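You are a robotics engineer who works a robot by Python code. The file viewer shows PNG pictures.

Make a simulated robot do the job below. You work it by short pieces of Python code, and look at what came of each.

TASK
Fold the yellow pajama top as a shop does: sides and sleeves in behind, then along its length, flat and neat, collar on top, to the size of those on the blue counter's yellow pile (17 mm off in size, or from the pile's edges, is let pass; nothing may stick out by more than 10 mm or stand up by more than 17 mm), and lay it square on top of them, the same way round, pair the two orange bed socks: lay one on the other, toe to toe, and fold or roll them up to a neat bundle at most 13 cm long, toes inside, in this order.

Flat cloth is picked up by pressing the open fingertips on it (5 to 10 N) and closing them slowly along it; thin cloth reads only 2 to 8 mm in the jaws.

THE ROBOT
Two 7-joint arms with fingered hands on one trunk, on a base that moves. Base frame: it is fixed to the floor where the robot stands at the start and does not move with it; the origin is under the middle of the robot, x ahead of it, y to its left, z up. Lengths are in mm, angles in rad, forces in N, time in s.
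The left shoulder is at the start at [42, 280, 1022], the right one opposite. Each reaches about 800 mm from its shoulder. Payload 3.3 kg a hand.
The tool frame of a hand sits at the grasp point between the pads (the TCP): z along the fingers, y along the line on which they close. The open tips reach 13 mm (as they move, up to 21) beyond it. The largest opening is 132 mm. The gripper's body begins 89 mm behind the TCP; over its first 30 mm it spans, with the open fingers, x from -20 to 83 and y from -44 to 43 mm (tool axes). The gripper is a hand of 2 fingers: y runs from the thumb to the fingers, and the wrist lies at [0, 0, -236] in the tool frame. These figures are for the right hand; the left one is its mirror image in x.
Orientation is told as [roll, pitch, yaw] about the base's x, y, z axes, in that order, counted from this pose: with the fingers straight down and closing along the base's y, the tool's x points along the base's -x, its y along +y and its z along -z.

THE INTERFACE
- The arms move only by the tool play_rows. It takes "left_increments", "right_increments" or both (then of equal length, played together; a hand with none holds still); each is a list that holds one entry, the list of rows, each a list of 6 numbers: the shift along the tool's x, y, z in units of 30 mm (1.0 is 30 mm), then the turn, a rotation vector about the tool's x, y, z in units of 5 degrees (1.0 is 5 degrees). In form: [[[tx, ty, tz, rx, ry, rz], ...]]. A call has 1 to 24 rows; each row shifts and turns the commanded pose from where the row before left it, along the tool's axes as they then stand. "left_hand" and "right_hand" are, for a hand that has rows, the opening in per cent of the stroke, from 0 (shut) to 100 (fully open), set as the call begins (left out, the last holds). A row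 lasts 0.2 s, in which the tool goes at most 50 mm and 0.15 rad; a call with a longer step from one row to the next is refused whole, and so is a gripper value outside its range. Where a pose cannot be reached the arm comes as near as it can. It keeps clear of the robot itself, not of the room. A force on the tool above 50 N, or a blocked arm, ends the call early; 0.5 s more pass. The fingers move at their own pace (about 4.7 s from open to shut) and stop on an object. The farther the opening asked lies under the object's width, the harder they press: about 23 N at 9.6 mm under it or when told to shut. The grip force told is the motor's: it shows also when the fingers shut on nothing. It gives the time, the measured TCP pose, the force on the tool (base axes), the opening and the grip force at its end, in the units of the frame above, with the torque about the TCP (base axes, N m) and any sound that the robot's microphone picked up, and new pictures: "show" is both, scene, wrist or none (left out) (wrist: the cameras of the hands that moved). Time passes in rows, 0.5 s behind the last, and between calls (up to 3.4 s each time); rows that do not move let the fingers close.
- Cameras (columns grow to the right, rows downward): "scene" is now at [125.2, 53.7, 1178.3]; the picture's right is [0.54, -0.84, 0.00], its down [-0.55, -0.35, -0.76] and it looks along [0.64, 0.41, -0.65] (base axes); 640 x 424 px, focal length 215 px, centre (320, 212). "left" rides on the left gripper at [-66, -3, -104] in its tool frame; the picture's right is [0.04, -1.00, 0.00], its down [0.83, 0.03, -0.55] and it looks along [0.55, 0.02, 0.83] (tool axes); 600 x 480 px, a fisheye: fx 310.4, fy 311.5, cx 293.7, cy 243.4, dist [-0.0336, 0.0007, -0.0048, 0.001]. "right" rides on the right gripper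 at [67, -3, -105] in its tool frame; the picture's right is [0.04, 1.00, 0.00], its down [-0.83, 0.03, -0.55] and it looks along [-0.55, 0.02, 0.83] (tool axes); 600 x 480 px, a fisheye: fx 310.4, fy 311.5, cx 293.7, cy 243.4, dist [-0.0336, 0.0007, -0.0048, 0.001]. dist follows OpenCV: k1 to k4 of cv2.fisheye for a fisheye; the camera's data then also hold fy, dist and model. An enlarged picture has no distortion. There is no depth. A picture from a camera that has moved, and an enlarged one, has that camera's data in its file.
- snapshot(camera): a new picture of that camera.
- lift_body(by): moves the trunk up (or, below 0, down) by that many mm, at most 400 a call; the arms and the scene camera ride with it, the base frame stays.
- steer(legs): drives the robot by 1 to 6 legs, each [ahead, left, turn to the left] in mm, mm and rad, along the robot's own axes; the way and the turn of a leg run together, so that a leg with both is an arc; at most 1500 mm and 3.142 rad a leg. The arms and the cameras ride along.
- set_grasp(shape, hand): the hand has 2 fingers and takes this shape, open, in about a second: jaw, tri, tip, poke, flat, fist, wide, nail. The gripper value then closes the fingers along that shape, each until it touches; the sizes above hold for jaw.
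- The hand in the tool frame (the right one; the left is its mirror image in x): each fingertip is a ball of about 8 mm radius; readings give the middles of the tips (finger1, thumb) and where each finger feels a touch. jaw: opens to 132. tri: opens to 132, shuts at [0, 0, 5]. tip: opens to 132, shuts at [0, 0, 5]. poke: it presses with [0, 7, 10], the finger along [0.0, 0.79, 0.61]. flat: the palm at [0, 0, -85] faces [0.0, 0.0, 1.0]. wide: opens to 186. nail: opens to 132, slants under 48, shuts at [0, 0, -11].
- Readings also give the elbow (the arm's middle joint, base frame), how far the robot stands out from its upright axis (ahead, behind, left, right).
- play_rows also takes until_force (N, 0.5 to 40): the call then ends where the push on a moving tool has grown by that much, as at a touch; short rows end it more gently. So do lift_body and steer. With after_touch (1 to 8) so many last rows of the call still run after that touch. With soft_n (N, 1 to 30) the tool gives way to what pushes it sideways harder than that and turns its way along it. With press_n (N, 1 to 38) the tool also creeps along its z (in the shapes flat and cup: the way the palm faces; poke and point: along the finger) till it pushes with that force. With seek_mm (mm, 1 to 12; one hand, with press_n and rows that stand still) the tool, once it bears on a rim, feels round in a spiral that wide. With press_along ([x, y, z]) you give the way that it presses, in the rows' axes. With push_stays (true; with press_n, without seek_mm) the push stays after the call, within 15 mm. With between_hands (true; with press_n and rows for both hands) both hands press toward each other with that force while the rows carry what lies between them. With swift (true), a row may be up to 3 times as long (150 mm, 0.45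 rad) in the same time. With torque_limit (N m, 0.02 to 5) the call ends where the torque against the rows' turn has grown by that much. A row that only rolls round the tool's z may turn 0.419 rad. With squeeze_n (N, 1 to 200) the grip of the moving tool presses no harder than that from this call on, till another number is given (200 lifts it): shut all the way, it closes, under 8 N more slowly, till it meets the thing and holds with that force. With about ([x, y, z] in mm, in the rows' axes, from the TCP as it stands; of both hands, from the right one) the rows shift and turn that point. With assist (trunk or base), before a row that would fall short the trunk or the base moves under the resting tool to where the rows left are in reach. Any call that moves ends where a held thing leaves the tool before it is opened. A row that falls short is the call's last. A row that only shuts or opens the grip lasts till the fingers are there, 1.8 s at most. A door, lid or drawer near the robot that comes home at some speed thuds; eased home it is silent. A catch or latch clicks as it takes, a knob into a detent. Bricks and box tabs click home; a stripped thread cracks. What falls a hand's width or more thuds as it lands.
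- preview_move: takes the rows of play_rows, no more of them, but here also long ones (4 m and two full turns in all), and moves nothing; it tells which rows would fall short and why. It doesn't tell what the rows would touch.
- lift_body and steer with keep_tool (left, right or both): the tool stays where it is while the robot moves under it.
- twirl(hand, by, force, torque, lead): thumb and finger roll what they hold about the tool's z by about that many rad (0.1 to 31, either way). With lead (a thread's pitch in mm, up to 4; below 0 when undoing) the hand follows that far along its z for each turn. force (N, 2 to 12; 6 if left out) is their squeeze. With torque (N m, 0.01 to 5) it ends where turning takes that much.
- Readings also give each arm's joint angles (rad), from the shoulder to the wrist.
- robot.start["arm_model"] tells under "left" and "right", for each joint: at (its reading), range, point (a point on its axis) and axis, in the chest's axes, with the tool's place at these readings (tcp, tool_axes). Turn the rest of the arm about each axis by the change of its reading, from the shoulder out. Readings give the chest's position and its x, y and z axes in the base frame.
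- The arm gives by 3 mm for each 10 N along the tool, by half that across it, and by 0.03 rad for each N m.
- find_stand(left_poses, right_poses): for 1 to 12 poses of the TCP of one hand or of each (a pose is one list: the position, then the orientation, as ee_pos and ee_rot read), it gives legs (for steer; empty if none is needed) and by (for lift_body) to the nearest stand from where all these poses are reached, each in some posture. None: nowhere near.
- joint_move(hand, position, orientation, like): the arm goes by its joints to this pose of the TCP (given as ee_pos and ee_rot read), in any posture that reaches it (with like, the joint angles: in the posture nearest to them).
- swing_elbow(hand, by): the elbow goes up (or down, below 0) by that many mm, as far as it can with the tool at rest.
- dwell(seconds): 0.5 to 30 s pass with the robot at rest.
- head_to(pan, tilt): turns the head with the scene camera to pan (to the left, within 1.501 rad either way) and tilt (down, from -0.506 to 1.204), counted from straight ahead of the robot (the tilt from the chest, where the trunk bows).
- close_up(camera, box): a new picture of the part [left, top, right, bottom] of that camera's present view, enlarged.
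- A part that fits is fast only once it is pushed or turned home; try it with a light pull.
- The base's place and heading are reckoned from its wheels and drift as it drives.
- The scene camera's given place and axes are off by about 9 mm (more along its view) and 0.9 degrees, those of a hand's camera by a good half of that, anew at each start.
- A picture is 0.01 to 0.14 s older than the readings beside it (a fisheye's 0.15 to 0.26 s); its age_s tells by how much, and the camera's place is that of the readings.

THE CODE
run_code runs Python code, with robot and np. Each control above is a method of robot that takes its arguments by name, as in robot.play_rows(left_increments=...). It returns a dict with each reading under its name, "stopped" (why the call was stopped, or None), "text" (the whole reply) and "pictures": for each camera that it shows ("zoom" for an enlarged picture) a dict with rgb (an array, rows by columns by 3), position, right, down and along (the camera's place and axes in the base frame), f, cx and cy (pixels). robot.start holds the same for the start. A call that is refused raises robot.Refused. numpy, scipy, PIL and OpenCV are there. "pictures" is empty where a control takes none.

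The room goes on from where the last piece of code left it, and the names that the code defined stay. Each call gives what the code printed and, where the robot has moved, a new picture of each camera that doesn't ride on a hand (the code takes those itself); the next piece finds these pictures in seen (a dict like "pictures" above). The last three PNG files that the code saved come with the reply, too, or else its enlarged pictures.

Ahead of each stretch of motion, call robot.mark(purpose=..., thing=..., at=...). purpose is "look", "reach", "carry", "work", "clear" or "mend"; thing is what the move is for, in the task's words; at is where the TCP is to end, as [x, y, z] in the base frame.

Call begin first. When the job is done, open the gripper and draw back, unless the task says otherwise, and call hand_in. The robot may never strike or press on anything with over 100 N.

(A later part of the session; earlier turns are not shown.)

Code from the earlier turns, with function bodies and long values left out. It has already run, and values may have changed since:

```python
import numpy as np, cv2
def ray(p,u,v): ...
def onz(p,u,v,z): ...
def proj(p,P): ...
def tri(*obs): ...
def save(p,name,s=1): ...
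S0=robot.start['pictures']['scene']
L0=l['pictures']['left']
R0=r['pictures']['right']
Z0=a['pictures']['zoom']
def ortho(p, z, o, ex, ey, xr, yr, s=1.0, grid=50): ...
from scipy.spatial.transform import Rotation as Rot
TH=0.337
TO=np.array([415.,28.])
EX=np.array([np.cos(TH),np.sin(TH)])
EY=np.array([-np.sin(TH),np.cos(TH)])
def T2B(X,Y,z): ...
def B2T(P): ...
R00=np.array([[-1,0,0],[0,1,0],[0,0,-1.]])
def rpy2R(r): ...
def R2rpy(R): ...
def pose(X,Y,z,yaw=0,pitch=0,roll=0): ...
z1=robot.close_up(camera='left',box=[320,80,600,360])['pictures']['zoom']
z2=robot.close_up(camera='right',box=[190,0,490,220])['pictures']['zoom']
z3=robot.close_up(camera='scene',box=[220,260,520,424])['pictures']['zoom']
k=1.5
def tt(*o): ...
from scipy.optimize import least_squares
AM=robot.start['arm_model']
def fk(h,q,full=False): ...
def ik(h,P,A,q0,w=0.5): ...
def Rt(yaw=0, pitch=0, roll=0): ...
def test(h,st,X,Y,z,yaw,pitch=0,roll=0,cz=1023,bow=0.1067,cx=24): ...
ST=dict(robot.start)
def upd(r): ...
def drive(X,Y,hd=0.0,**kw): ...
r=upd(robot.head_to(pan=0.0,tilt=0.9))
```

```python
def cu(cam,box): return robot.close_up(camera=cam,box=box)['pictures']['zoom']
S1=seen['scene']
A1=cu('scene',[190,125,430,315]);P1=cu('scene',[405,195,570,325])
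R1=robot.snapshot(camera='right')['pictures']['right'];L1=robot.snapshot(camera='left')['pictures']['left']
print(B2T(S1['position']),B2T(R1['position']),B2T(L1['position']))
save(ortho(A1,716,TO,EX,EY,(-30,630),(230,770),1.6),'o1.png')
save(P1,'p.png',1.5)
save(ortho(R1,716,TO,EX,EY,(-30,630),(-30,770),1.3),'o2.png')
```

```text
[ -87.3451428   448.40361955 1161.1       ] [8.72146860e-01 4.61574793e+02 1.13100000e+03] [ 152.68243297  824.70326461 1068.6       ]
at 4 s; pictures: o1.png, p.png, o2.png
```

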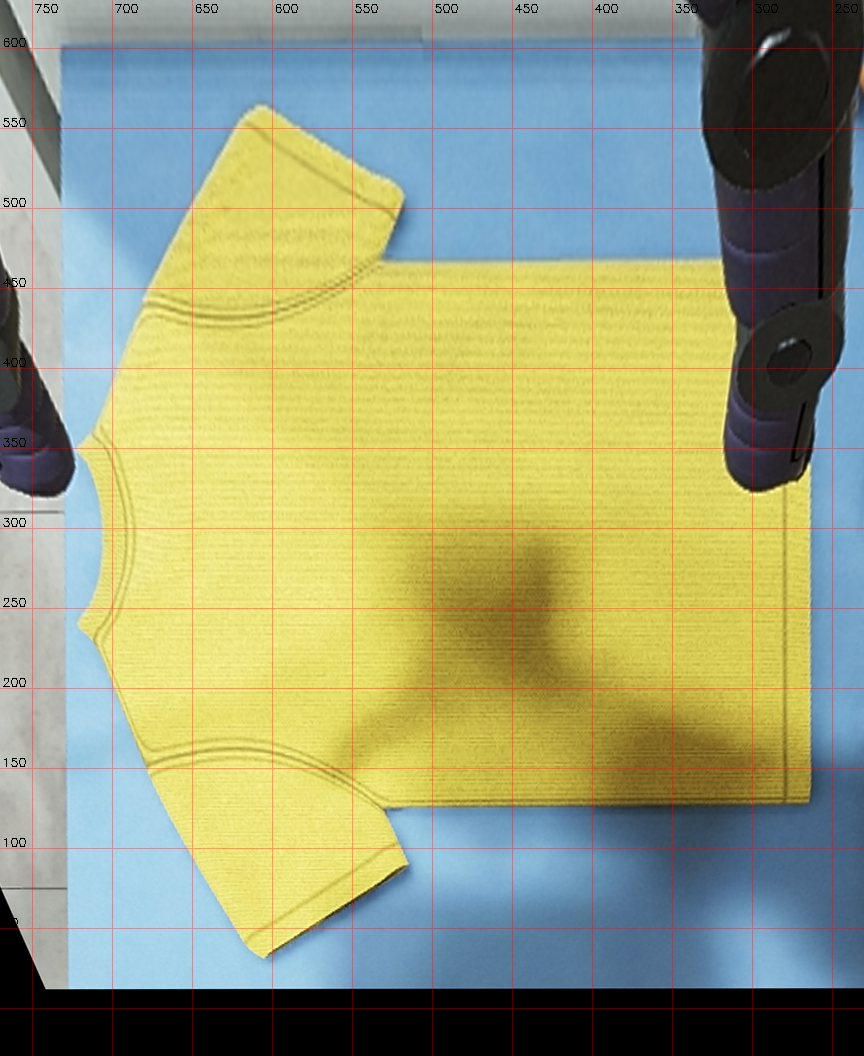

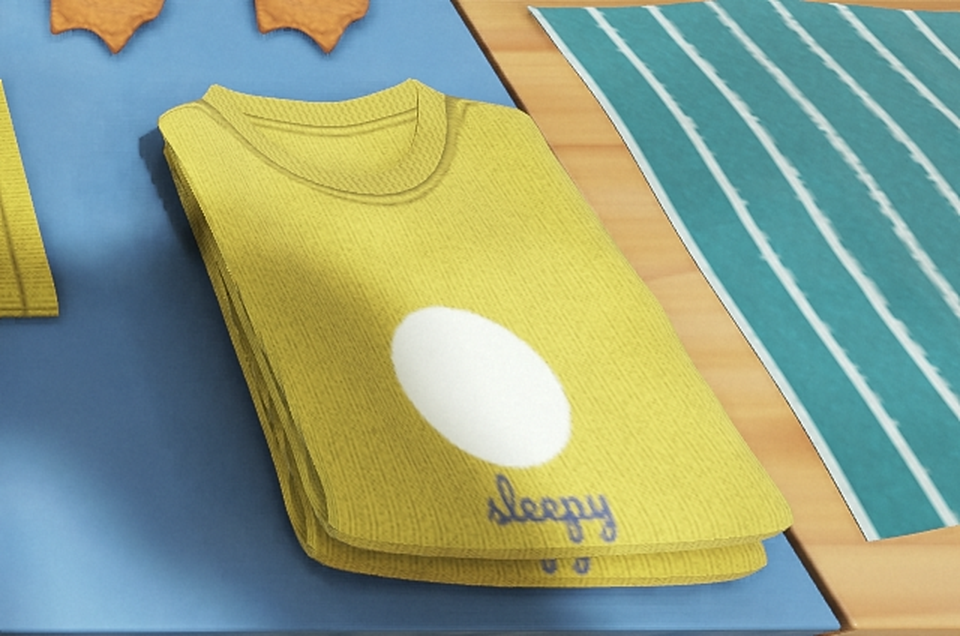

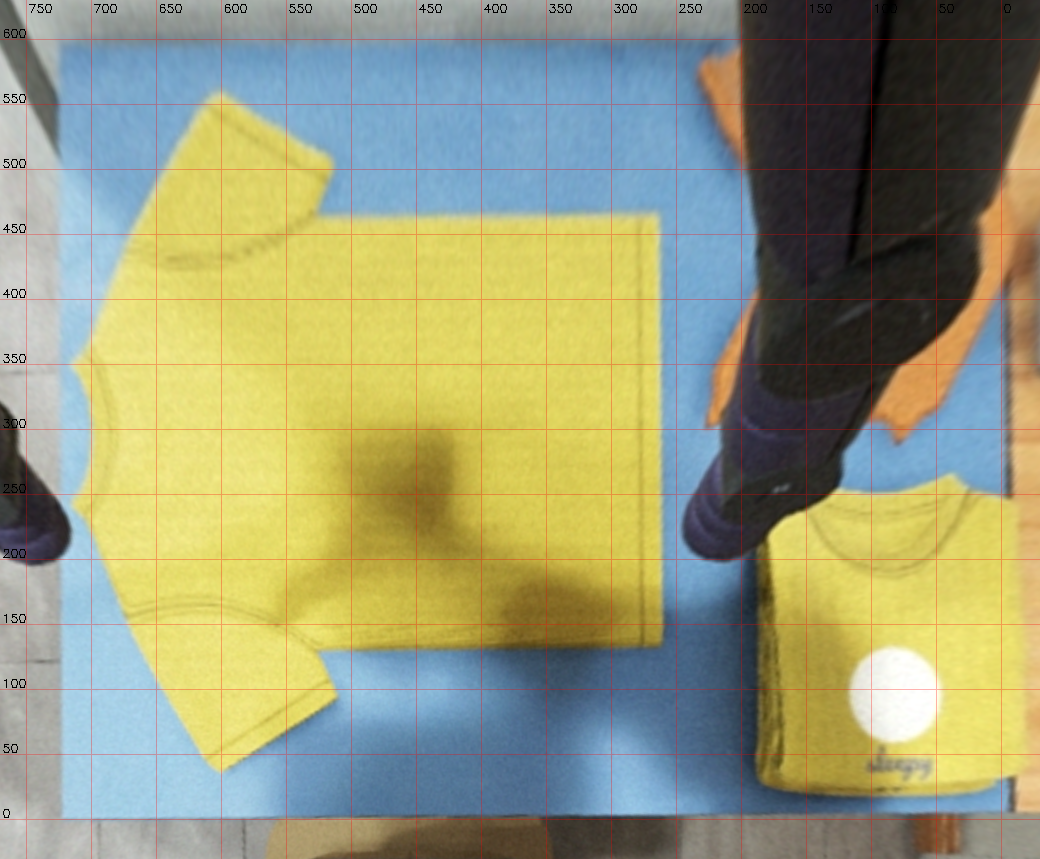

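```python
for nm,o in [('moon',[(Z0,468,262),(R0,388.5,240.5),(P1,481/1.5,387/1.5)]),('hem corner',[(Z0,366,228.5),(z1,295/1.5,339/1.5),(P1,58/1.5,315/1.5)])]:
    X,e=tri(*o);print(nm,B2T(X).round(1),np.round(e,1))
ims=[ortho(p,750,TO,EX,EY,(-20,290),(-20,260),1.9) for p in (Z0,R0,P1,z1)]
save(np.vstack([np.hstack(ims[:2]),np.hstack(ims[2:])]),'o1.png')
```

```text
moon [ 79.4 116.9 754.1] [2.5 3.4 1. ]
hem corner [128.4 264.9 719.6] [1.  2.  2.2]
at 4 s; pictures: o1.png
```

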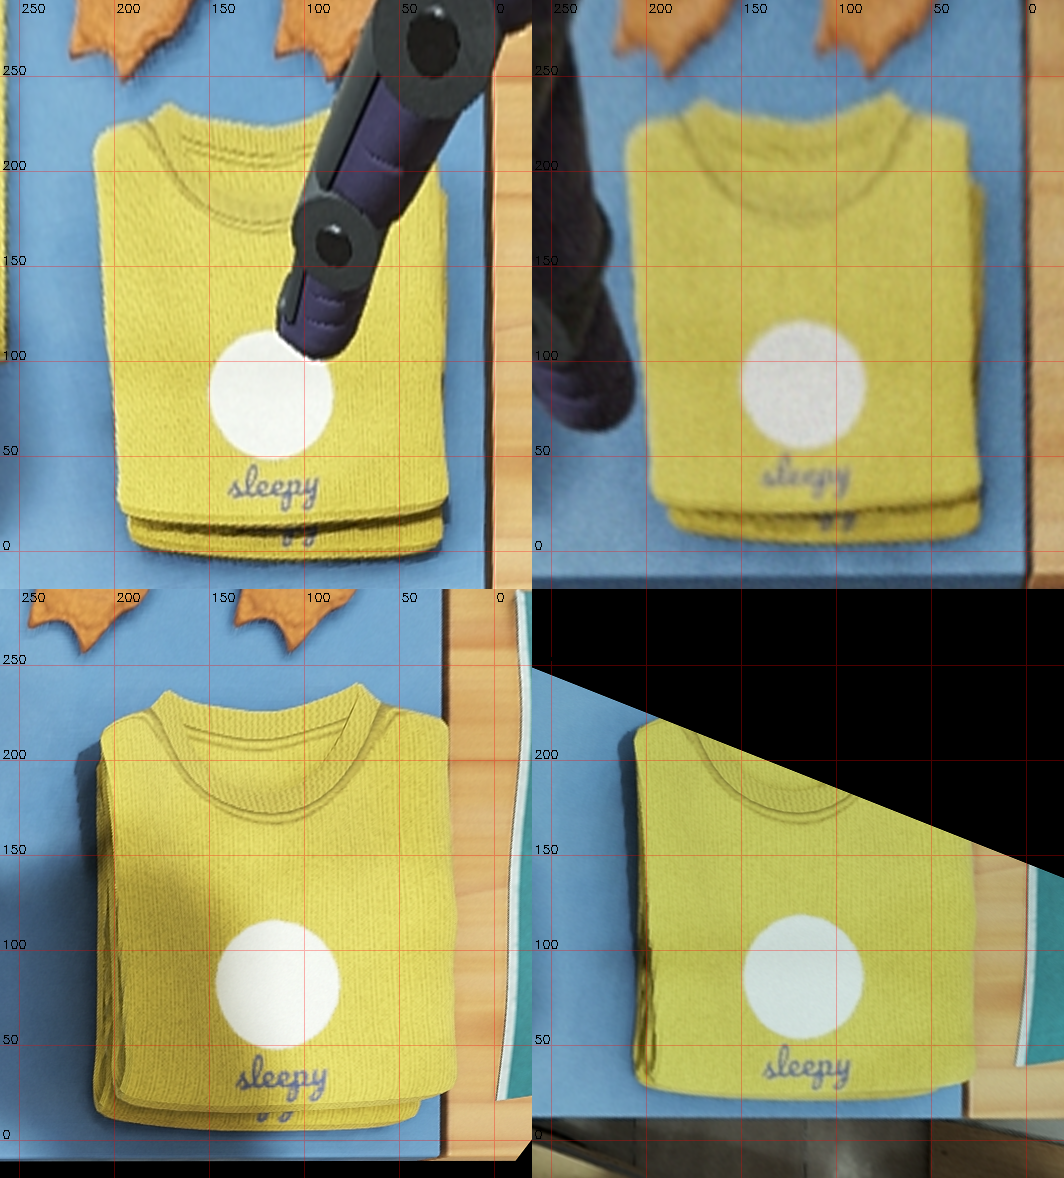

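```python
RZ=Rot.from_euler('z',TH).as_matrix()
def cur(h): return np.array(ST[h+'_ee_pos'],float),rpy2R(ST[h+'_ee_rot'])
def PT(X,Y,z,yaw=0,pitch=0,roll=0): return T2B(X,Y,z),RZ@Rt(yaw,pitch,roll)
def torows(h,seq,start=None):
    P,R=start if start is not None else cur(h);rows=[]
    for P2,R2 in seq:
        rows.append([float(v) for v in np.r_[R.T@(P2-P)/30,Rot.from_matrix(R.T@R2).as_rotvec()/np.radians(5)]]);P,R=P2,R2
    return rows
def ease(n):
    t=np.arange(1,n+1)/n; return 0.45*t+0.55*(1-np.cos(np.pi*t))/2
def line(a,b,n,bump=0,e=True):
    rv=Rot.from_matrix(a[1].T@b[1]).as_rotvec()
    return [(a[0]+(b[0]-a[0])*s+np.array([0,0,bump*4*s*(1-s)]),a[1]@Rot.from_rotvec(rv*s).as_matrix()) for s in (ease(n) if e else np.arange(1,n+1)/n)]
def nrows(a,b,v=40,w=0.13):
    return int(max(2,np.ceil(1.33*np.linalg.norm(b[0]-a[0])/v),np.ceil(1.33*Rot.from_matrix(a[1].T@b[1]).magnitude()/w)))
def tposes():
    for h in('left','right'):
        P,R=cur(h);e=Rot.from_matrix(RZ.T@R@R00.T).as_euler('zxy')
        print(h,'T',B2T(P).round(1),'yaw,roll,pitch',e.round(3),'F',ST[h+'_force'],'open',ST[h+'_opening'],'grip',ST[h+'_finger_force'],'tips',ST[h+'_fingertips'],'q',ST[h+'_joint angles'])
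    print('t',ST['time_s'],'stopped',ST['stopped'],'base',B2T(ST['robot x, y, heading']).round(3),'chest',B2T(ST['chest position']).round())
def play(L=None,R=None,lh=None,rh=None,preview=False,**kw):
    a={}
    if L is not None:a['left_increments']=[torows('left',L)]
    if R is not None:a['right_increments']=[torows('right',R)]
    if preview:
        r=robot.preview_move(**a);print(r['text']);return r
    if lh is not None:a['left_hand']=float(lh)
    if rh is not None:a['right_hand']=float(rh)
    r=upd(robot.play_rows(**a,**kw));tposes()
    extra=[l_ for l_ in r['text'].split('\n') if not l_.startswith(('left_','right_','time_s','trunk','robot x','stands','chest','head'))]
    if extra:print(extra)
    return r
def go(L=None,R=None,v=40,w=0.13,bump=0,n=None,**kw):
    n=n or max([nrows(cur(h),t,v,w) for h,t in(('left',L),('right',R)) if t is not None])
    return play(line(cur('left'),L,n,bump) if L is not None else None,line(cur('right'),R,n,bump) if R is not None else None,**kw)
def mark(p,t,X,Y,z): robot.mark(purpose=p,thing=t,at=[float(v) for v in T2B(X,Y,z)])
for pe in(0,0.25):
  Ls=[PT(71,567,790,0.54),PT(71,567,735,0.54),PT(205,567,840,0,0),PT(331,567,745,-0.54,pe)]
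  Rs=[PT(140,300,790),PT(140,300,735),PT(205,300,790),PT(262,300,745,0,0.4)]
  play(Ls,Rs,preview=True)
for sx in (-218,-190,-165):
  print(sx)
  for a_ in [('left',71,567,735,.54,0),('left',331,567,745,-.54,0),('left',331,567,745,-.54,0.25),('right',140,300,735,0,0),('right',262,300,745,0,0.4)]:
    print(a_,*test(a_[0],(sx,446),*a_[1:]))
```

```text
left hand would fall short: row 1, 2, 3, 4 (row 1: joint 2, 5 at its end (1 is at the shoulder); short by 106.0 mm and 0.192 rad; another posture of the arm reaches the last pose; with assist the robot looks for a place from which the rows are in reach)
right hand would fall short: row 4 (row 4: joint 3 at its end (1 is at the shoulder); short by 21.0 mm and 0.122 rad; another posture of the arm reaches the last pose; with assist the robot looks for a place from which the rows are in reach)
left fingertips at the last pose, as now bent (base frame): [[554.0, 745.0, 741.0], [524.0, 599.0, 741.0]]
right fingertips at the last pose, as now bent (base frame): [[536.0, 466.0, 742.0], [585.0, 326.0, 742.0]]
left hand would fall short: row 1, 2, 3, 4 (row 1: joint 2, 5 at its end (1 is at the shoulder); short by 106.0 mm and 0.192 rad; no clear posture reaches the last pose from here; it does with the base 100.0 mm ahead and 0.0 to the left and the trunk moved by -150.0; it does with the tool turned by [0.279, -0.436, -0.035] rad about the base axes; with assist the robot looks for a place from which the rows are in reach)
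right hand would fall short: row 4 (row 4: joint 3 at its end (1 is at the shoulder); short by 21.0 mm and 0.122 rad; another posture of the arm reaches the last pose; with assist the robot looks for a place from which the rows are in reach)
left fingertips at the last pose, as now bent (base frame): [[552.0, 744.0, 732.0], [524.0, 599.0, 750.0]]
right fingertips at the last pose, as now bent (base frame): [[536.0, 466.0, 742.0], [585.0, 326.0, 742.0]]
-218
('left', 71, 567, 735, 0.54, 0) [ 1.82  0.23 -1.65  2.18 -1.45  0.09 -0.65] 0.0
('left', 331, 567, 745, -0.54, 0) [ 1.2  -0.26 -0.29  0.8   0.41 -1.93  1.01] 0.0
('left', 331, 567, 745, -0.54, 0.25) [ 1.49 -0.27  0.02  0.2   0.   -1.79  1.3 ] 21.4
('right', 140, 300, 735, 0, 0) [ 1.83  0.31 -1.7   1.91 -1.45  0.12  1.6 ] 0.0
('right', 262, 300, 745, 0, 0.4) [ 1.48 -0.2   0.28  0.14 -0.61 -1.99 -0.75] 0.0
-190
('left', 71, 567, 735, 0.54, 0) [ 1.82  0.2  -1.63  2.3  -1.45  0.09 -0.5 ] 0.0
('left', 331, 567, 745, -0.54, 0) [ 1.59 -0.18 -0.18  0.05 -1.41 -1.4   2.63] 0.0
('left', 331, 567, 745, -0.54, 0.25) [ 1.48 -0.29  0.01  0.2   0.02 -1.83  1.3 ] 0.2
('right', 140, 300, 735, 0, 0) [ 1.83  0.32 -1.68  2.05 -1.45  0.11  1.73] 0.0
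('right', 262, 300, 745, 0, 0.4) [ 1.49 -0.18  0.35  0.05 -0.84 -1.99 -0.52] 14.8
-165
('left', 71, 567, 735, 0.54, 0) [ 1.82  0.16 -1.62  2.4  -1.45  0.08 -0.36] 0.0
('left', 331, 567, 745, -0.54, 0) [ 2.13 -0.13 -2.55  1.2  -0.68  0.75 -2.22] 0.0
('left', 331, 567, 745, -0.54, 0.25) [ 1.53 -0.2   0.21  0.05 -0.86 -1.82  2.1 ] 0.0
('right', 140, 300, 735, 0, 0) [ 1.83  0.31 -1.67  2.17 -1.45  0.1   1.85] 0.0
('right', 262, 300, 745, 0, 0.4) [ 1.94 -0.21 -2.55  0.82 -1.22  1.2   0.9 ] 1.6
at 4 s; pictures: scene
```

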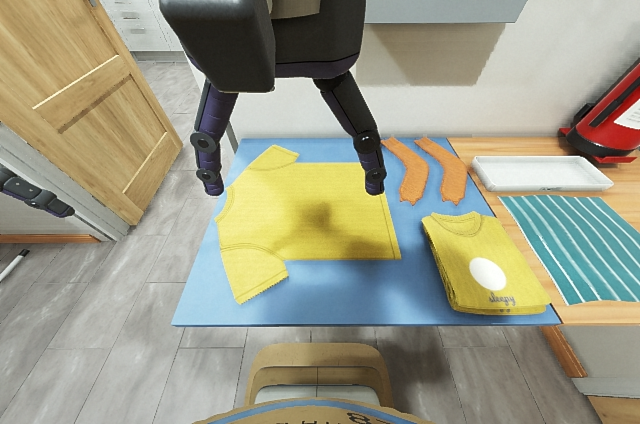

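```python
def jm(h,p,like=None):
    kw=dict(hand=h,position=[float(v) for v in p[0]],orientation=[float(v) for v in R2rpy(p[1])])
    if like is not None: kw['like']=[float(v) for v in like]
    r=upd(robot.joint_move(**kw));tposes();return r
mark('reach','yellow pajama top, near sleeve',75,575,860)
r=upd(robot.steer(legs=[[45.0,0.0,0.0]]))
q,e=test('left',(-173,446),80,590,860,0.5,0);print(q,e)
jm('left',PT(80,590,860,0.5),q)
```

```text
[ 2.17  0.35 -1.4   2.37 -1.45  0.56 -0.54] 0.0
Traceback (most recent call last):
  File "code12", line 9, in <module>
    jm('left',PT(80,590,860,0.5),q)
    ~~^^^^^^^^^^^^^^^^^^^^^^^^^^^^^
  File "code12", line 5, in jm
    r=upd(robot.joint_move(**kw));tposes();return r
          ~~~~~~~~~~~~~~~~^^^^^^
Refused: it found no way there; nothing moved
at 5 s; pictures: scene
```

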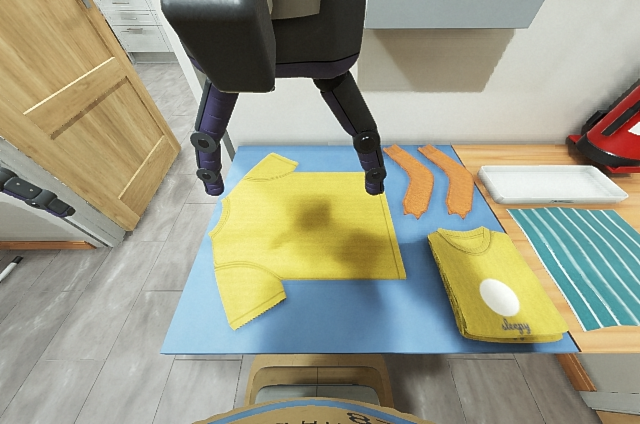

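```python
tposes()
def chest():
    return np.array(ST['chest position']),np.array(ST['chest axes']).T
def fkT(h,q):
    c,C=chest();P,A,pts=fk(h,q,True);return B2T(c+C@P),RZ.T@C@A,[B2T(c+C@p) for p in pts]
q0=np.array(ST['left_joint angles'])
for s in np.linspace(0,1,9):
    P,A,pts=fkT('left',q0+(q-q0)*s);print(P.round(),A[:,2].round(2),pts[3].round())
Rs=line(cur('right'),PT(140,300,800),9)
play(None,Rs,preview=True)
Ls=line(cur('left'),PT(80,590,830,0.5),12)
play(Ls,None,preview=True)
```

```text
left T [131.9 826.6 964.3] yaw,roll,pitch [ 0.003 -0.002  0.002] F [-0.2, 0.1, -0.4] open 132.0 grip 0.0 tips [[0.1, 73.1, 5.1], [0.5, -75.1, 4.9]] q [-0.01, 2.459, 0.52, 2.016, -1.342, 0.904, -2.283]
right T [ 112.3  463.5 1024.6] yaw,roll,pitch [ 0.    -0.002  0.004] F [0.1, -0.4, -0.2] open 132.0 grip 0.2 tips [[-0.5, 73.4, 5.8], [0.0, -74.4, 5.0]] q [2.857, -0.29, -1.866, 1.255, -1.335, 1.274, 1.522]
t 5.5 stopped None base [-1.71420e+02  4.45543e+02  3.40000e-01] chest [-147.  448. 1023.]
[129. 825. 967.] [ 0.  0. -1.] [ -79.  899. 1252.]
[112. 856. 952.] [ 0.11 -0.2  -0.97] [-132.  958. 1201.]
[108. 844. 921.] [ 0.16 -0.41 -0.9 ] [-148.  998. 1128.]
[117. 795. 895.] [ 0.14 -0.59 -0.79] [-124. 1016. 1057.]
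[124. 724. 887.] [ 0.04 -0.7  -0.71] [ -67. 1011. 1009.]
[117. 652. 889.] [-0.1  -0.69 -0.71] [  7. 984. 999.]
[ 97. 598. 887.] [-0.2  -0.56 -0.8 ] [  73.  936. 1029.]
[ 79. 577. 873.] [-0.17 -0.32 -0.93] [ 114.  873. 1089.]
[ 83. 593. 859.] [ 0.  0. -1.] [ 116.  800. 1160.]
every row is in reach
right fingertips at the last pose, as now bent (base frame): [[422.0, 426.0, 796.0], [471.0, 286.0, 796.0]]
left hand would fall short: row 9, 10, 11, 12 (row 9: joint 2 at its end (1 is at the shoulder); short by 18.0 mm and 0.035 rad; another posture of the arm reaches the last pose; with assist the robot looks for a place from which the rows are in reach)
left fingertips at the last pose, as now bent (base frame): [[239.0, 660.0, 826.0], [350.0, 560.0, 826.0]]
at 5 s; pictures: scene
```

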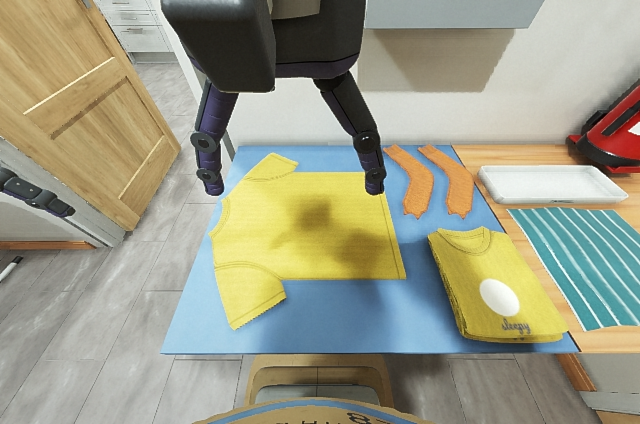

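```python
mark('reach','yellow pajama top, near hem corner',140,303,790)
go(None,PT(140,303,790),n=11,rh=34)
mark('reach','yellow pajama top, near sleeve',80,590,850)
q,e=test('left',(-173,446),80,590,850,0.5,0);print(q,e)
jm('left',PT(80,590,850,0.5),q)
```

```text
left T [131.  826.5 964.7] yaw,roll,pitch [0.003 0.    0.   ] F [-0.1, 0.2, -0.2] open 132.0 grip 0.1 tips [[0.1, 73.1, 5.1], [0.5, -75.1, 4.9]] q [-0.003, 2.457, 0.518, 2.018, -1.346, 0.906, -2.286]
right T [138.2 301.5 791. ] yaw,roll,pitch [ 0.002 -0.002  0.004] F [0.0, 0.1, 0.0] open 46.2 grip 0.1 tips [[-0.6, 29.6, 4.6], [-0.4, -30.9, 3.8]] q [2.244, 0.295, -1.909, 2.203, -1.121, 0.346, 1.892]
t 8.8 stopped None base [-1.71548e+02  4.45481e+02  3.40000e-01] chest [-147.  447. 1022.]
["right joints allow a turn about the tool's z of: [1.047, -4.887]"]
[ 2.14  0.34 -1.41  2.38 -1.45  0.53 -0.53] 0.0
Traceback (most recent call last):
  File "code14", line 6, in <module>
    jm('left',PT(80,590,850,0.5),q)
    ~~^^^^^^^^^^^^^^^^^^^^^^^^^^^^^
  File "code12", line 5, in jm
    r=upd(robot.joint_move(**kw));tposes();return r
          ~~~~~~~~~~~~~~~~^^^^^^
Refused: it found no way there; nothing moved
at 9 s; pictures: scene
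```

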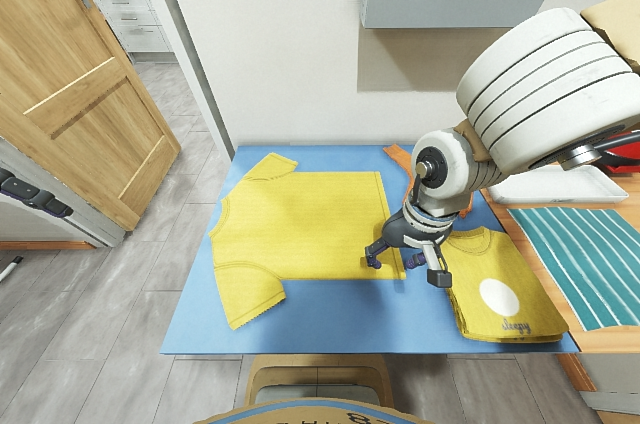

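```python
ok=False
for tgt,like in [((80,590,830,0.5),[2.3,0.3,-1.8,2.3,-1.1,0.5,-0.4]),((100,620,850,0.5),[2.3,0.4,-1.7,2.2,-1.1,0.6,-0.5]),((120,650,860,0.4),[2.3,0.4,-1.7,2.2,-1.1,0.6,-0.6]),((140,700,880,0.3),[2.3,0.5,-1.7,2.1,-1.1,0.7,-0.8])]:
    try:
        mark('reach','yellow pajama top, near sleeve',*tgt[:3])
        jm('left',PT(*tgt),like);ok=True;print(tgt);break
    except robot.Refused as e: print(tgt,e)
```

```text
(80, 590, 830, 0.5) it found no way there; nothing moved
(100, 620, 850, 0.5) it found no way there; nothing moved
(120, 650, 860, 0.4) it found no way there; nothing moved
(140, 700, 880, 0.3) it found no way there; nothing moved
at 9 s; pictures: scene
```

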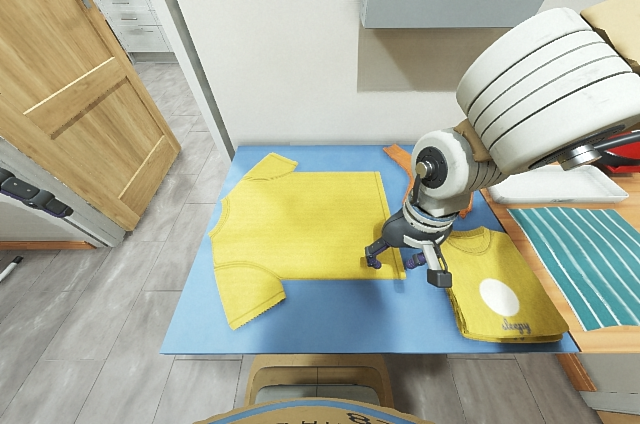

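```python
def ikT(h,p,q0,w=0.5):
    c,C=chest();return ik(h,C.T@(p[0]-c),C.T@p[1],np.array(q0,float),w)
q0=np.array(ST['left_joint angles'])
for tgt,like in [((80,590,830,0.5),[2.3,0.3,-1.8,2.3,-1.1,0.5,-0.4]),((140,700,880,0.3),[2.3,0.5,-1.7,2.1,-1.1,0.7,-0.8]),((80,590,830,0.5),[0.5,0.3,-.3,2.2,0,-1.8,-0.4])]:
    q,e=ikT('left',PT(*tgt),like);print(tgt,q.round(2),e)
    for s in np.linspace(0,1,9):
        P,A,pts=fkT('left',q0+(q-q0)*s);print('  ',P.round(),A[:,2].round(2),pts[3].round())
print(robot.find_stand(left_poses=[pose(80,590,830,0.5)])['text'])
for pan in (0,):
    Lx=robot.snapshot(camera='left')['pictures']['left'];save(Lx,'l.png',1.3)
```

```text
(80, 590, 830, 0.5) [ 2.36  0.32 -1.75  2.41 -1.1   0.46 -0.5 ] 0.00018437689458820046
   [128. 825. 967.] [ 0.  0. -1.] [ -81.  898. 1252.]
   [115. 856. 949.] [ 0.13 -0.21 -0.97] [-136.  958. 1198.]
   [118. 839. 916.] [ 0.2  -0.44 -0.88] [-152.  999. 1123.]
   [132. 778. 892.] [ 0.18 -0.63 -0.75] [-123. 1016. 1052.]
   [139. 695. 889.] [ 0.06 -0.74 -0.67] [ -59. 1009. 1009.]
   [124. 613. 893.] [-0.09 -0.73 -0.67] [  16.  978. 1010.]
   [ 92. 560. 883.] [-0.2  -0.59 -0.78] [  78.  928. 1052.]
   [ 70. 551. 856.] [-0.17 -0.33 -0.93] [ 107.  864. 1122.]
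   [ 80. 590. 830.] [ 0. -0. -1.] [  93.  791. 1198.]
(140, 700, 880, 0.3) [ 2.47  0.69 -1.86  2.24 -1.37  0.62 -1.32] 0.0010901102274325453
   [128. 825. 967.] [ 0.  0. -1.] [ -81.  898. 1252.]
   [109. 866. 958.] [ 0.12 -0.18 -0.98] [-141.  950. 1208.]
   [102. 867. 928.] [ 0.19 -0.37 -0.91] [-166.  989. 1143.]
   [111. 830. 899.] [ 0.19 -0.55 -0.81] [-153. 1011. 1078.]
   [124. 772. 884.] [ 0.1  -0.66 -0.74] [-106. 1016. 1035.]
   [129. 712. 880.] [-0.02 -0.67 -0.74] [ -44. 1005. 1026.]
   [126. 672. 877.] [-0.12 -0.55 -0.83] [  14.  977. 1056.]
   [127. 666. 872.] [-0.11 -0.32 -0.94] [  47.  938. 1116.]
   [140. 700. 880.] [ 0. -0. -1.] [  44.  890. 1189.]
(80, 590, 830, 0.5) [ 1.12  0.43 -1.99  2.49  1.45 -1.99  2.75] 183.8612974714868
   [128. 825. 967.] [ 0.  0. -1.] [ -81.  898. 1252.]
   [199. 857. 922.] [ 0.33 -0.15 -0.93] [-109.  956. 1199.]
   [266. 849. 895.] [ 0.63 -0.29 -0.72] [-121.  997. 1130.]
   [319. 822. 891.] [ 0.84 -0.32 -0.43] [-114. 1016. 1054.]
   [347. 794. 887.] [ 0.95 -0.22 -0.22] [ -88. 1012.  981.]
   [347. 757. 857.] [ 0.97 -0.08 -0.22] [-46. 987. 921.]
   [314. 695. 798.] [ 0.9  -0.06 -0.44] [  4. 944. 881.]
   [234. 618. 730.] [ 0.67 -0.14 -0.73] [ 54. 888. 863.]
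   [109. 571. 681.] [ 0.28 -0.18 -0.94] [ 97. 824. 866.]
legs: []
by: 0.0
at 9 s; pictures: scene, l.png
```

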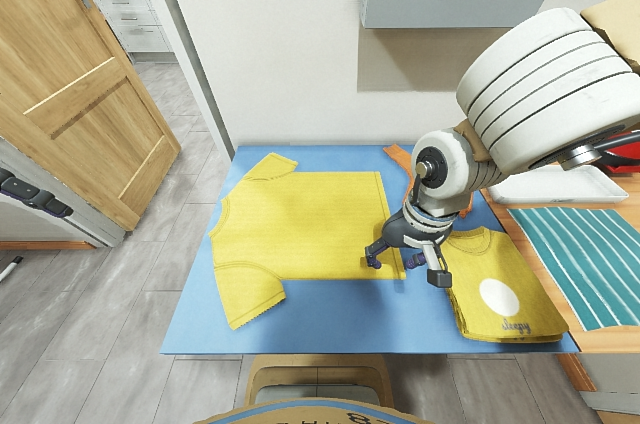

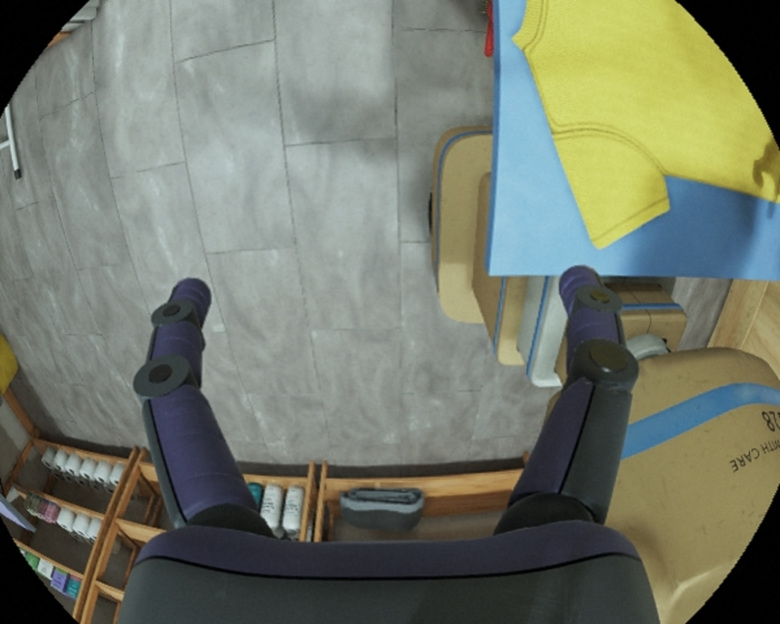

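```python
for tgt,like in [((80,585,830,0.5),None),((80,585,790,0.5),None),((120,600,830,0.5),None),((160,640,850,0.5),[2.3,0.3,-1.8,2.0,-1.1,0.5,-0.8]),((200,700,850,0.5),[2.3,0.4,-1.8,1.8,-1.1,0.5,-1.0])]:
    try:
        mark('reach','yellow pajama top, near sleeve',*tgt[:3])
        jm('left',PT(*tgt),like);ok=True;print(tgt);break
    except robot.Refused as e: print(tgt,e)
```

```text
(80, 585, 830, 0.5) it found no way there; nothing moved
(80, 585, 790, 0.5) it found no way there; nothing moved
(120, 600, 830, 0.5) it found no way there; nothing moved
(160, 640, 850, 0.5) it found no way there; nothing moved
(200, 700, 850, 0.5) it found no way there; nothing moved
at 9 s; pictures: scene
```

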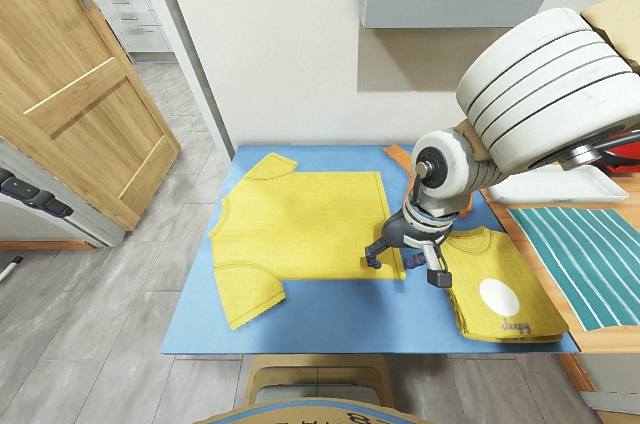

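```python
q0=np.array(ST['left_joint angles'])
q,e=ikT('left',PT(80,590,830,0.5),[2.3,0.3,-1.8,2.3,-1.1,0.5,-0.4])
c,C=chest()
for s in (0.9,0.8,0.7,0.6,0.5):
    qq=q0+(q-q0)*s;P,A=fk('left',qq);P=c+C@P;A=Rot.from_matrix(C@A).as_matrix()
    try:
        mark('reach','yellow pajama top, near sleeve',*B2T(P))
        jm('left',(P,A),qq);print(s,'ok');break
    except robot.Refused as e: print(s,e)
```

```text
0.9 it found no way there; nothing moved
left T [ 81.1 551.  873. ] yaw,roll,pitch [ 0.361 -0.521  0.241] F [-0.7, -0.1, 0.1] open 132.0 grip 0.2 tips [[0.1, 73.1, 5.1], [0.5, -75.1, 4.9]] q [1.871, 0.738, -1.264, 2.34, -1.171, 0.545, -0.845]
right T [138.6 301.8 791.1] yaw,roll,pitch [ 0.002 -0.002  0.004] F [0.2, 0.0, 0.1] open 46.2 grip 0.0 tips [[-0.6, 29.6, 4.6], [-0.4, -30.9, 3.8]] q [2.243, 0.291, -1.909, 2.201, -1.121, 0.344, 1.894]
t 12.1 stopped None base [-1.71548e+02  4.45481e+02  3.40000e-01] chest [-147.  447. 1023.]
0.8 ok
at 12 s; pictures: scene
```

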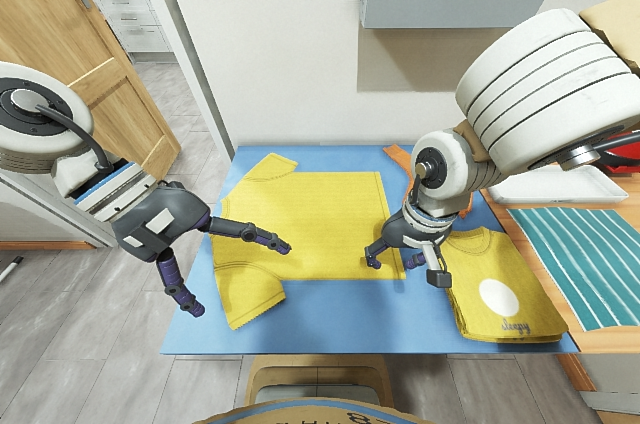

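```python
tg=PT(73,566,785,0.547)
r=go(tg,None,n=10,preview=True)
if 'every row' in r['text']:
    mark('reach','yellow pajama top, near sleeve',73,566,785)
    r=go(tg,None,n=10,lh=34)
    L2=robot.snapshot(camera='left')['pictures']['left'];R2=robot.snapshot(camera='right')['pictures']['right']
    save(np.hstack([L2['rgb'],R2['rgb']]),'w.png')
    save(np.hstack([ortho(L2,720,TO,EX,EY,(0,200),(470,690),2.5,grid=20),ortho(R2,720,TO,EX,EY,(70,270),(200,420),2.5,grid=20)]),'o1.png')
```

```text
every row is in reach
left fingertips at the last pose, as now bent (base frame): [[239.0, 632.0, 781.0], [354.0, 537.0, 781.0]]
left T [ 72.2 564.9 785.8] yaw,roll,pitch [ 0.551 -0.004  0.006] F [0.0, 0.2, 0.0] open 43.8 grip 0.1 tips [[-0.3, 30.2, 5.0], [0.2, -31.3, 4.9]] q [2.14, 0.19, -1.682, 2.395, -1.21, 0.291, -0.358]
right T [138.6 301.3 791.1] yaw,roll,pitch [ 0.002 -0.002  0.004] F [0.0, 0.2, 0.0] open 46.2 grip 0.0 tips [[-0.6, 29.6, 4.6], [-0.4, -30.9, 3.8]] q [2.243, 0.293, -1.909, 2.201, -1.121, 0.344, 1.894]
t 15.2 stopped None base [-1.71548e+02  4.45481e+02  3.40000e-01] chest [-147.  446. 1023.]
["left joints allow a turn about the tool's z of: [2.618, -3.316]"]
at 15 s; pictures: scene, w.png, o1.png
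```

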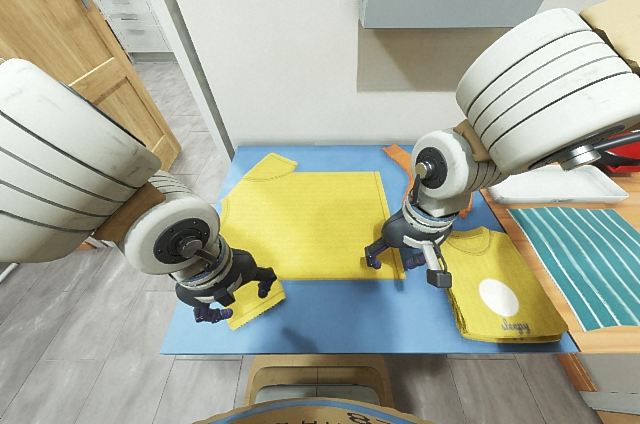

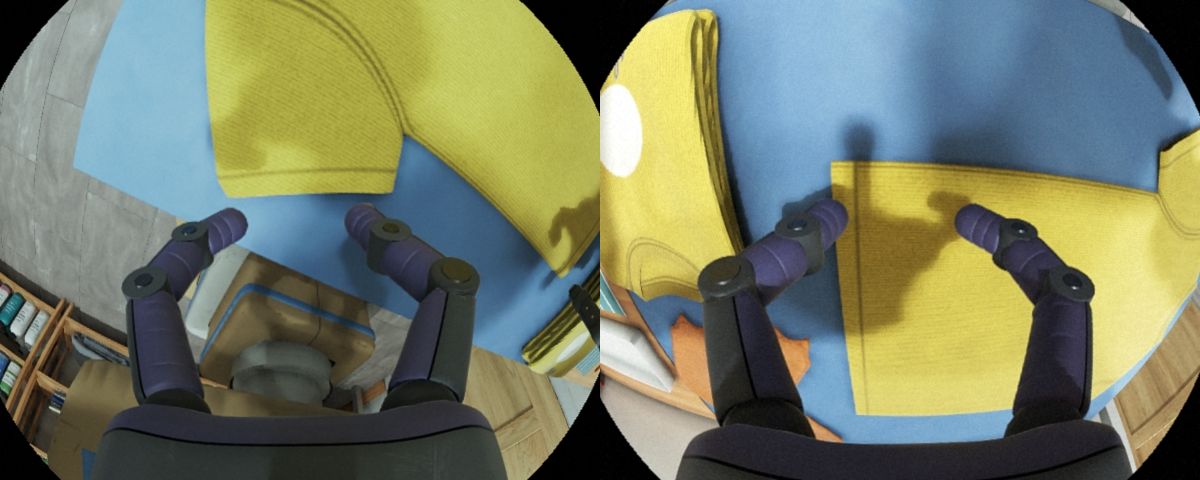

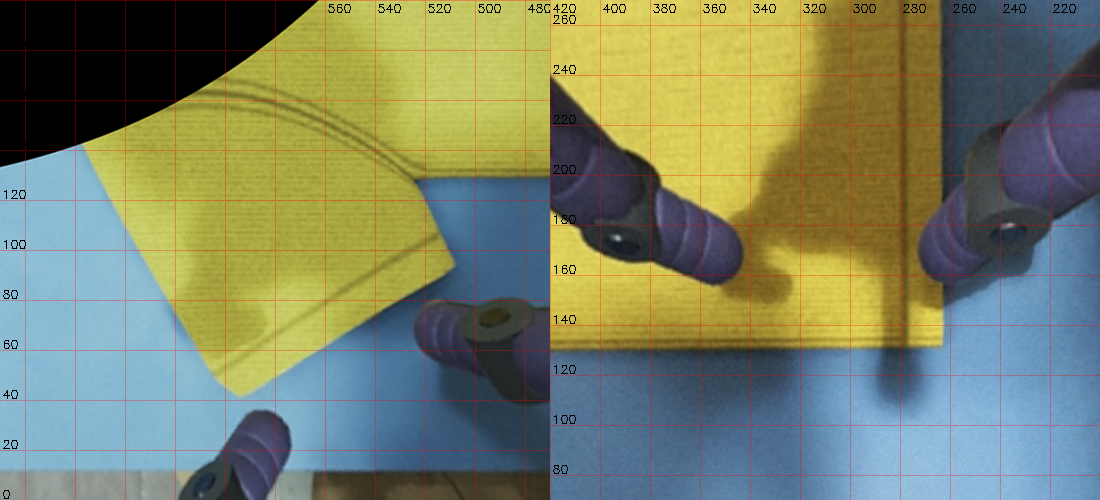

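```python
def tipsB(h):
    P,R=cur(h);return [P+R@np.array(t) for t in ST[h+'_fingertips']]
def overlay(p,pts,s=1,rad=8):
    im=cv2.resize(p['rgb'],None,fx=s,fy=s,interpolation=cv2.INTER_CUBIC)
    for X in pts:
        d=X-np.array(p['position']);d/=np.linalg.norm(d);a=np.cross(d,[0,0.1,1]);a/=np.linalg.norm(a);b=np.cross(d,a)
        t=np.linspace(0,2*np.pi,40)[:,None];uv=(proj(p,X+rad*(np.cos(t)*a+np.sin(t)*b))+0.0)*s
        cv2.polylines(im,[np.round(uv).astype(np.int32)],True,(255,0,0),1)
    return im
a=overlay(L2,tipsB('left'),3)[500:800,550:1250];b=overlay(R2,tipsB('right'),3)[500:800,550:1250]
save(np.vstack([a,b]),'w.png',1.3)
S2=cu('scene',[170,220,450,340])
save(overlay(S2,tipsB('left')+tipsB('right'),2),'s.png')
```

```text
at 15 s; pictures: w.png, s.png
```

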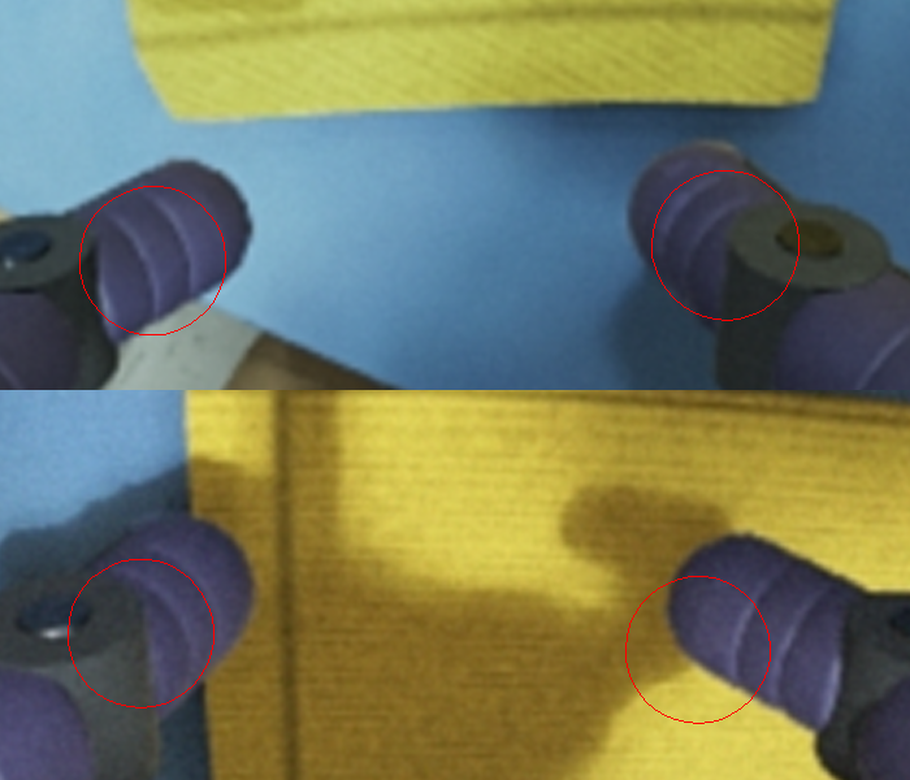

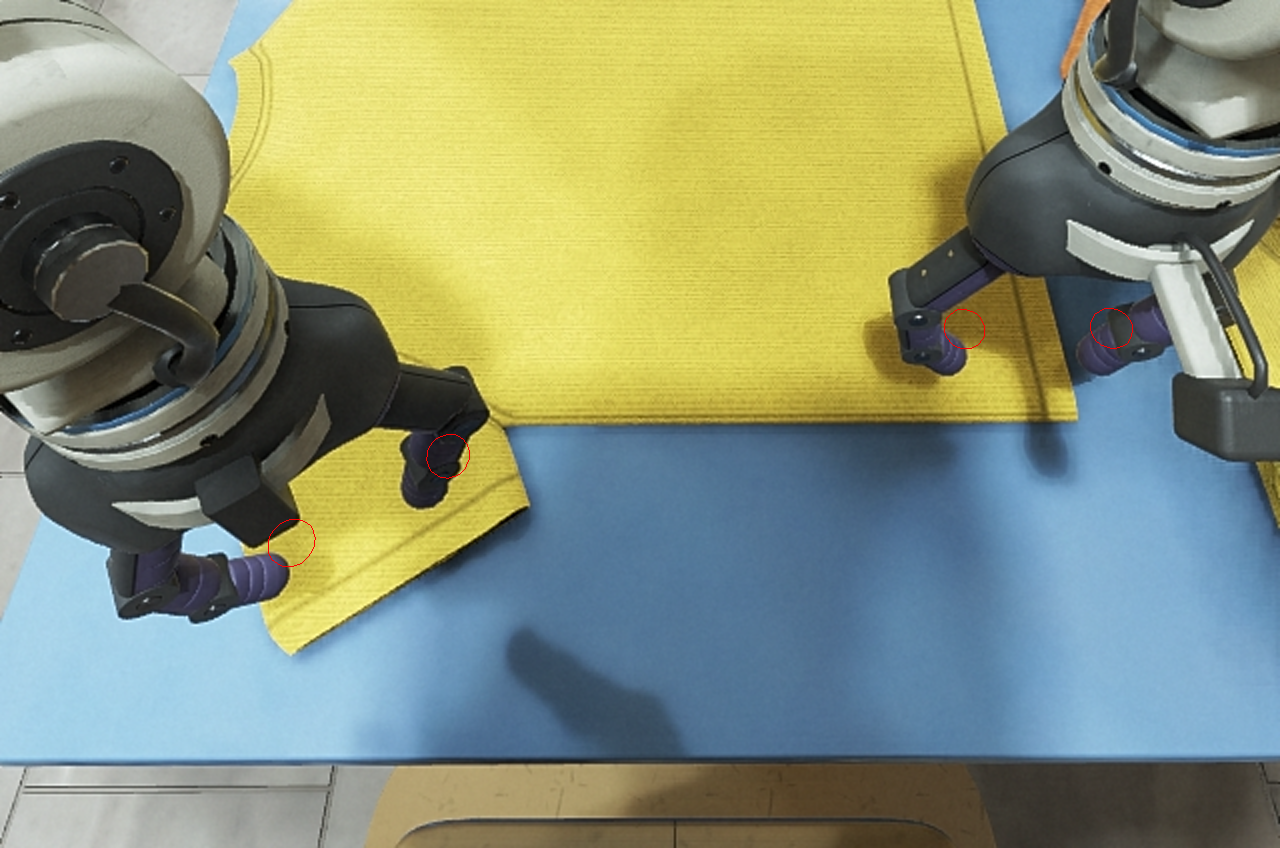

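```python
def tipsof(rd,h):
    P=np.array(rd[h+'_ee_pos']);R=rpy2R(rd[h+'_ee_rot']);return [P+R@np.array(t) for t in rd[h+'_fingertips']]
def crops(p,pts,s=5,w=35):
    out=[]
    for X in pts:
        im=overlay(p,[X],s);uv=proj(p,X);u0,v0=int(uv[0])-w,int(uv[1])-w
        print('origin',u0,v0,'pred',uv.round(1));out.append(im[v0*s:(v0+2*w)*s,u0*s:(u0+2*w)*s])
    return out
r0=robot.start
row1=crops(L0,tipsof(r0,'left'),4)+crops(R0,tipsof(r0,'right'),4)
row2=crops(L2,tipsB('left'),4)+crops(R2,tipsB('right'),4)
row3=crops(S2,tipsB('left')+tipsB('right'),4)
row4=crops(Z0,tipsof(r0,'left')+tipsof(r0,'right')[:1],4)+crops(S1,[T2B(66,455+73,1019)],4)
save(np.vstack([np.hstack(r_) for r_ in(row1,row2,row3,row4)]),'w.png')
TIPS2={'left':tipsB('left'),'right':tipsB('right')}
```

```text
origin 101 202 pred [136.3 237.8]
origin 425 192 pred [460.  227.2]
origin 414 200 pred [449.1 235.9]
origin 95 190 pred [130.8 225.2]
origin 187 198 pred [222.3 233.4]
origin 334 194 pred [369.2 229.4]
origin 327 198 pred [362.1 233.1]
origin 184 193 pred [219.2 229. ]
origin 110 236 pred [145.6 271.2]
origin 188 192 pred [223.9 227.8]
origin 446 129 pred [482.  164.3]
origin 520 128 pred [555.4 163.9]
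origin 121 66 pred [156.5 101.2]
origin 228 116 pred [263.5 151.1]
origin 472 181 pred [507.6 216.4]
origin 202 143 pred [237.1 178. ]
at 15 s; pictures: w.png
```

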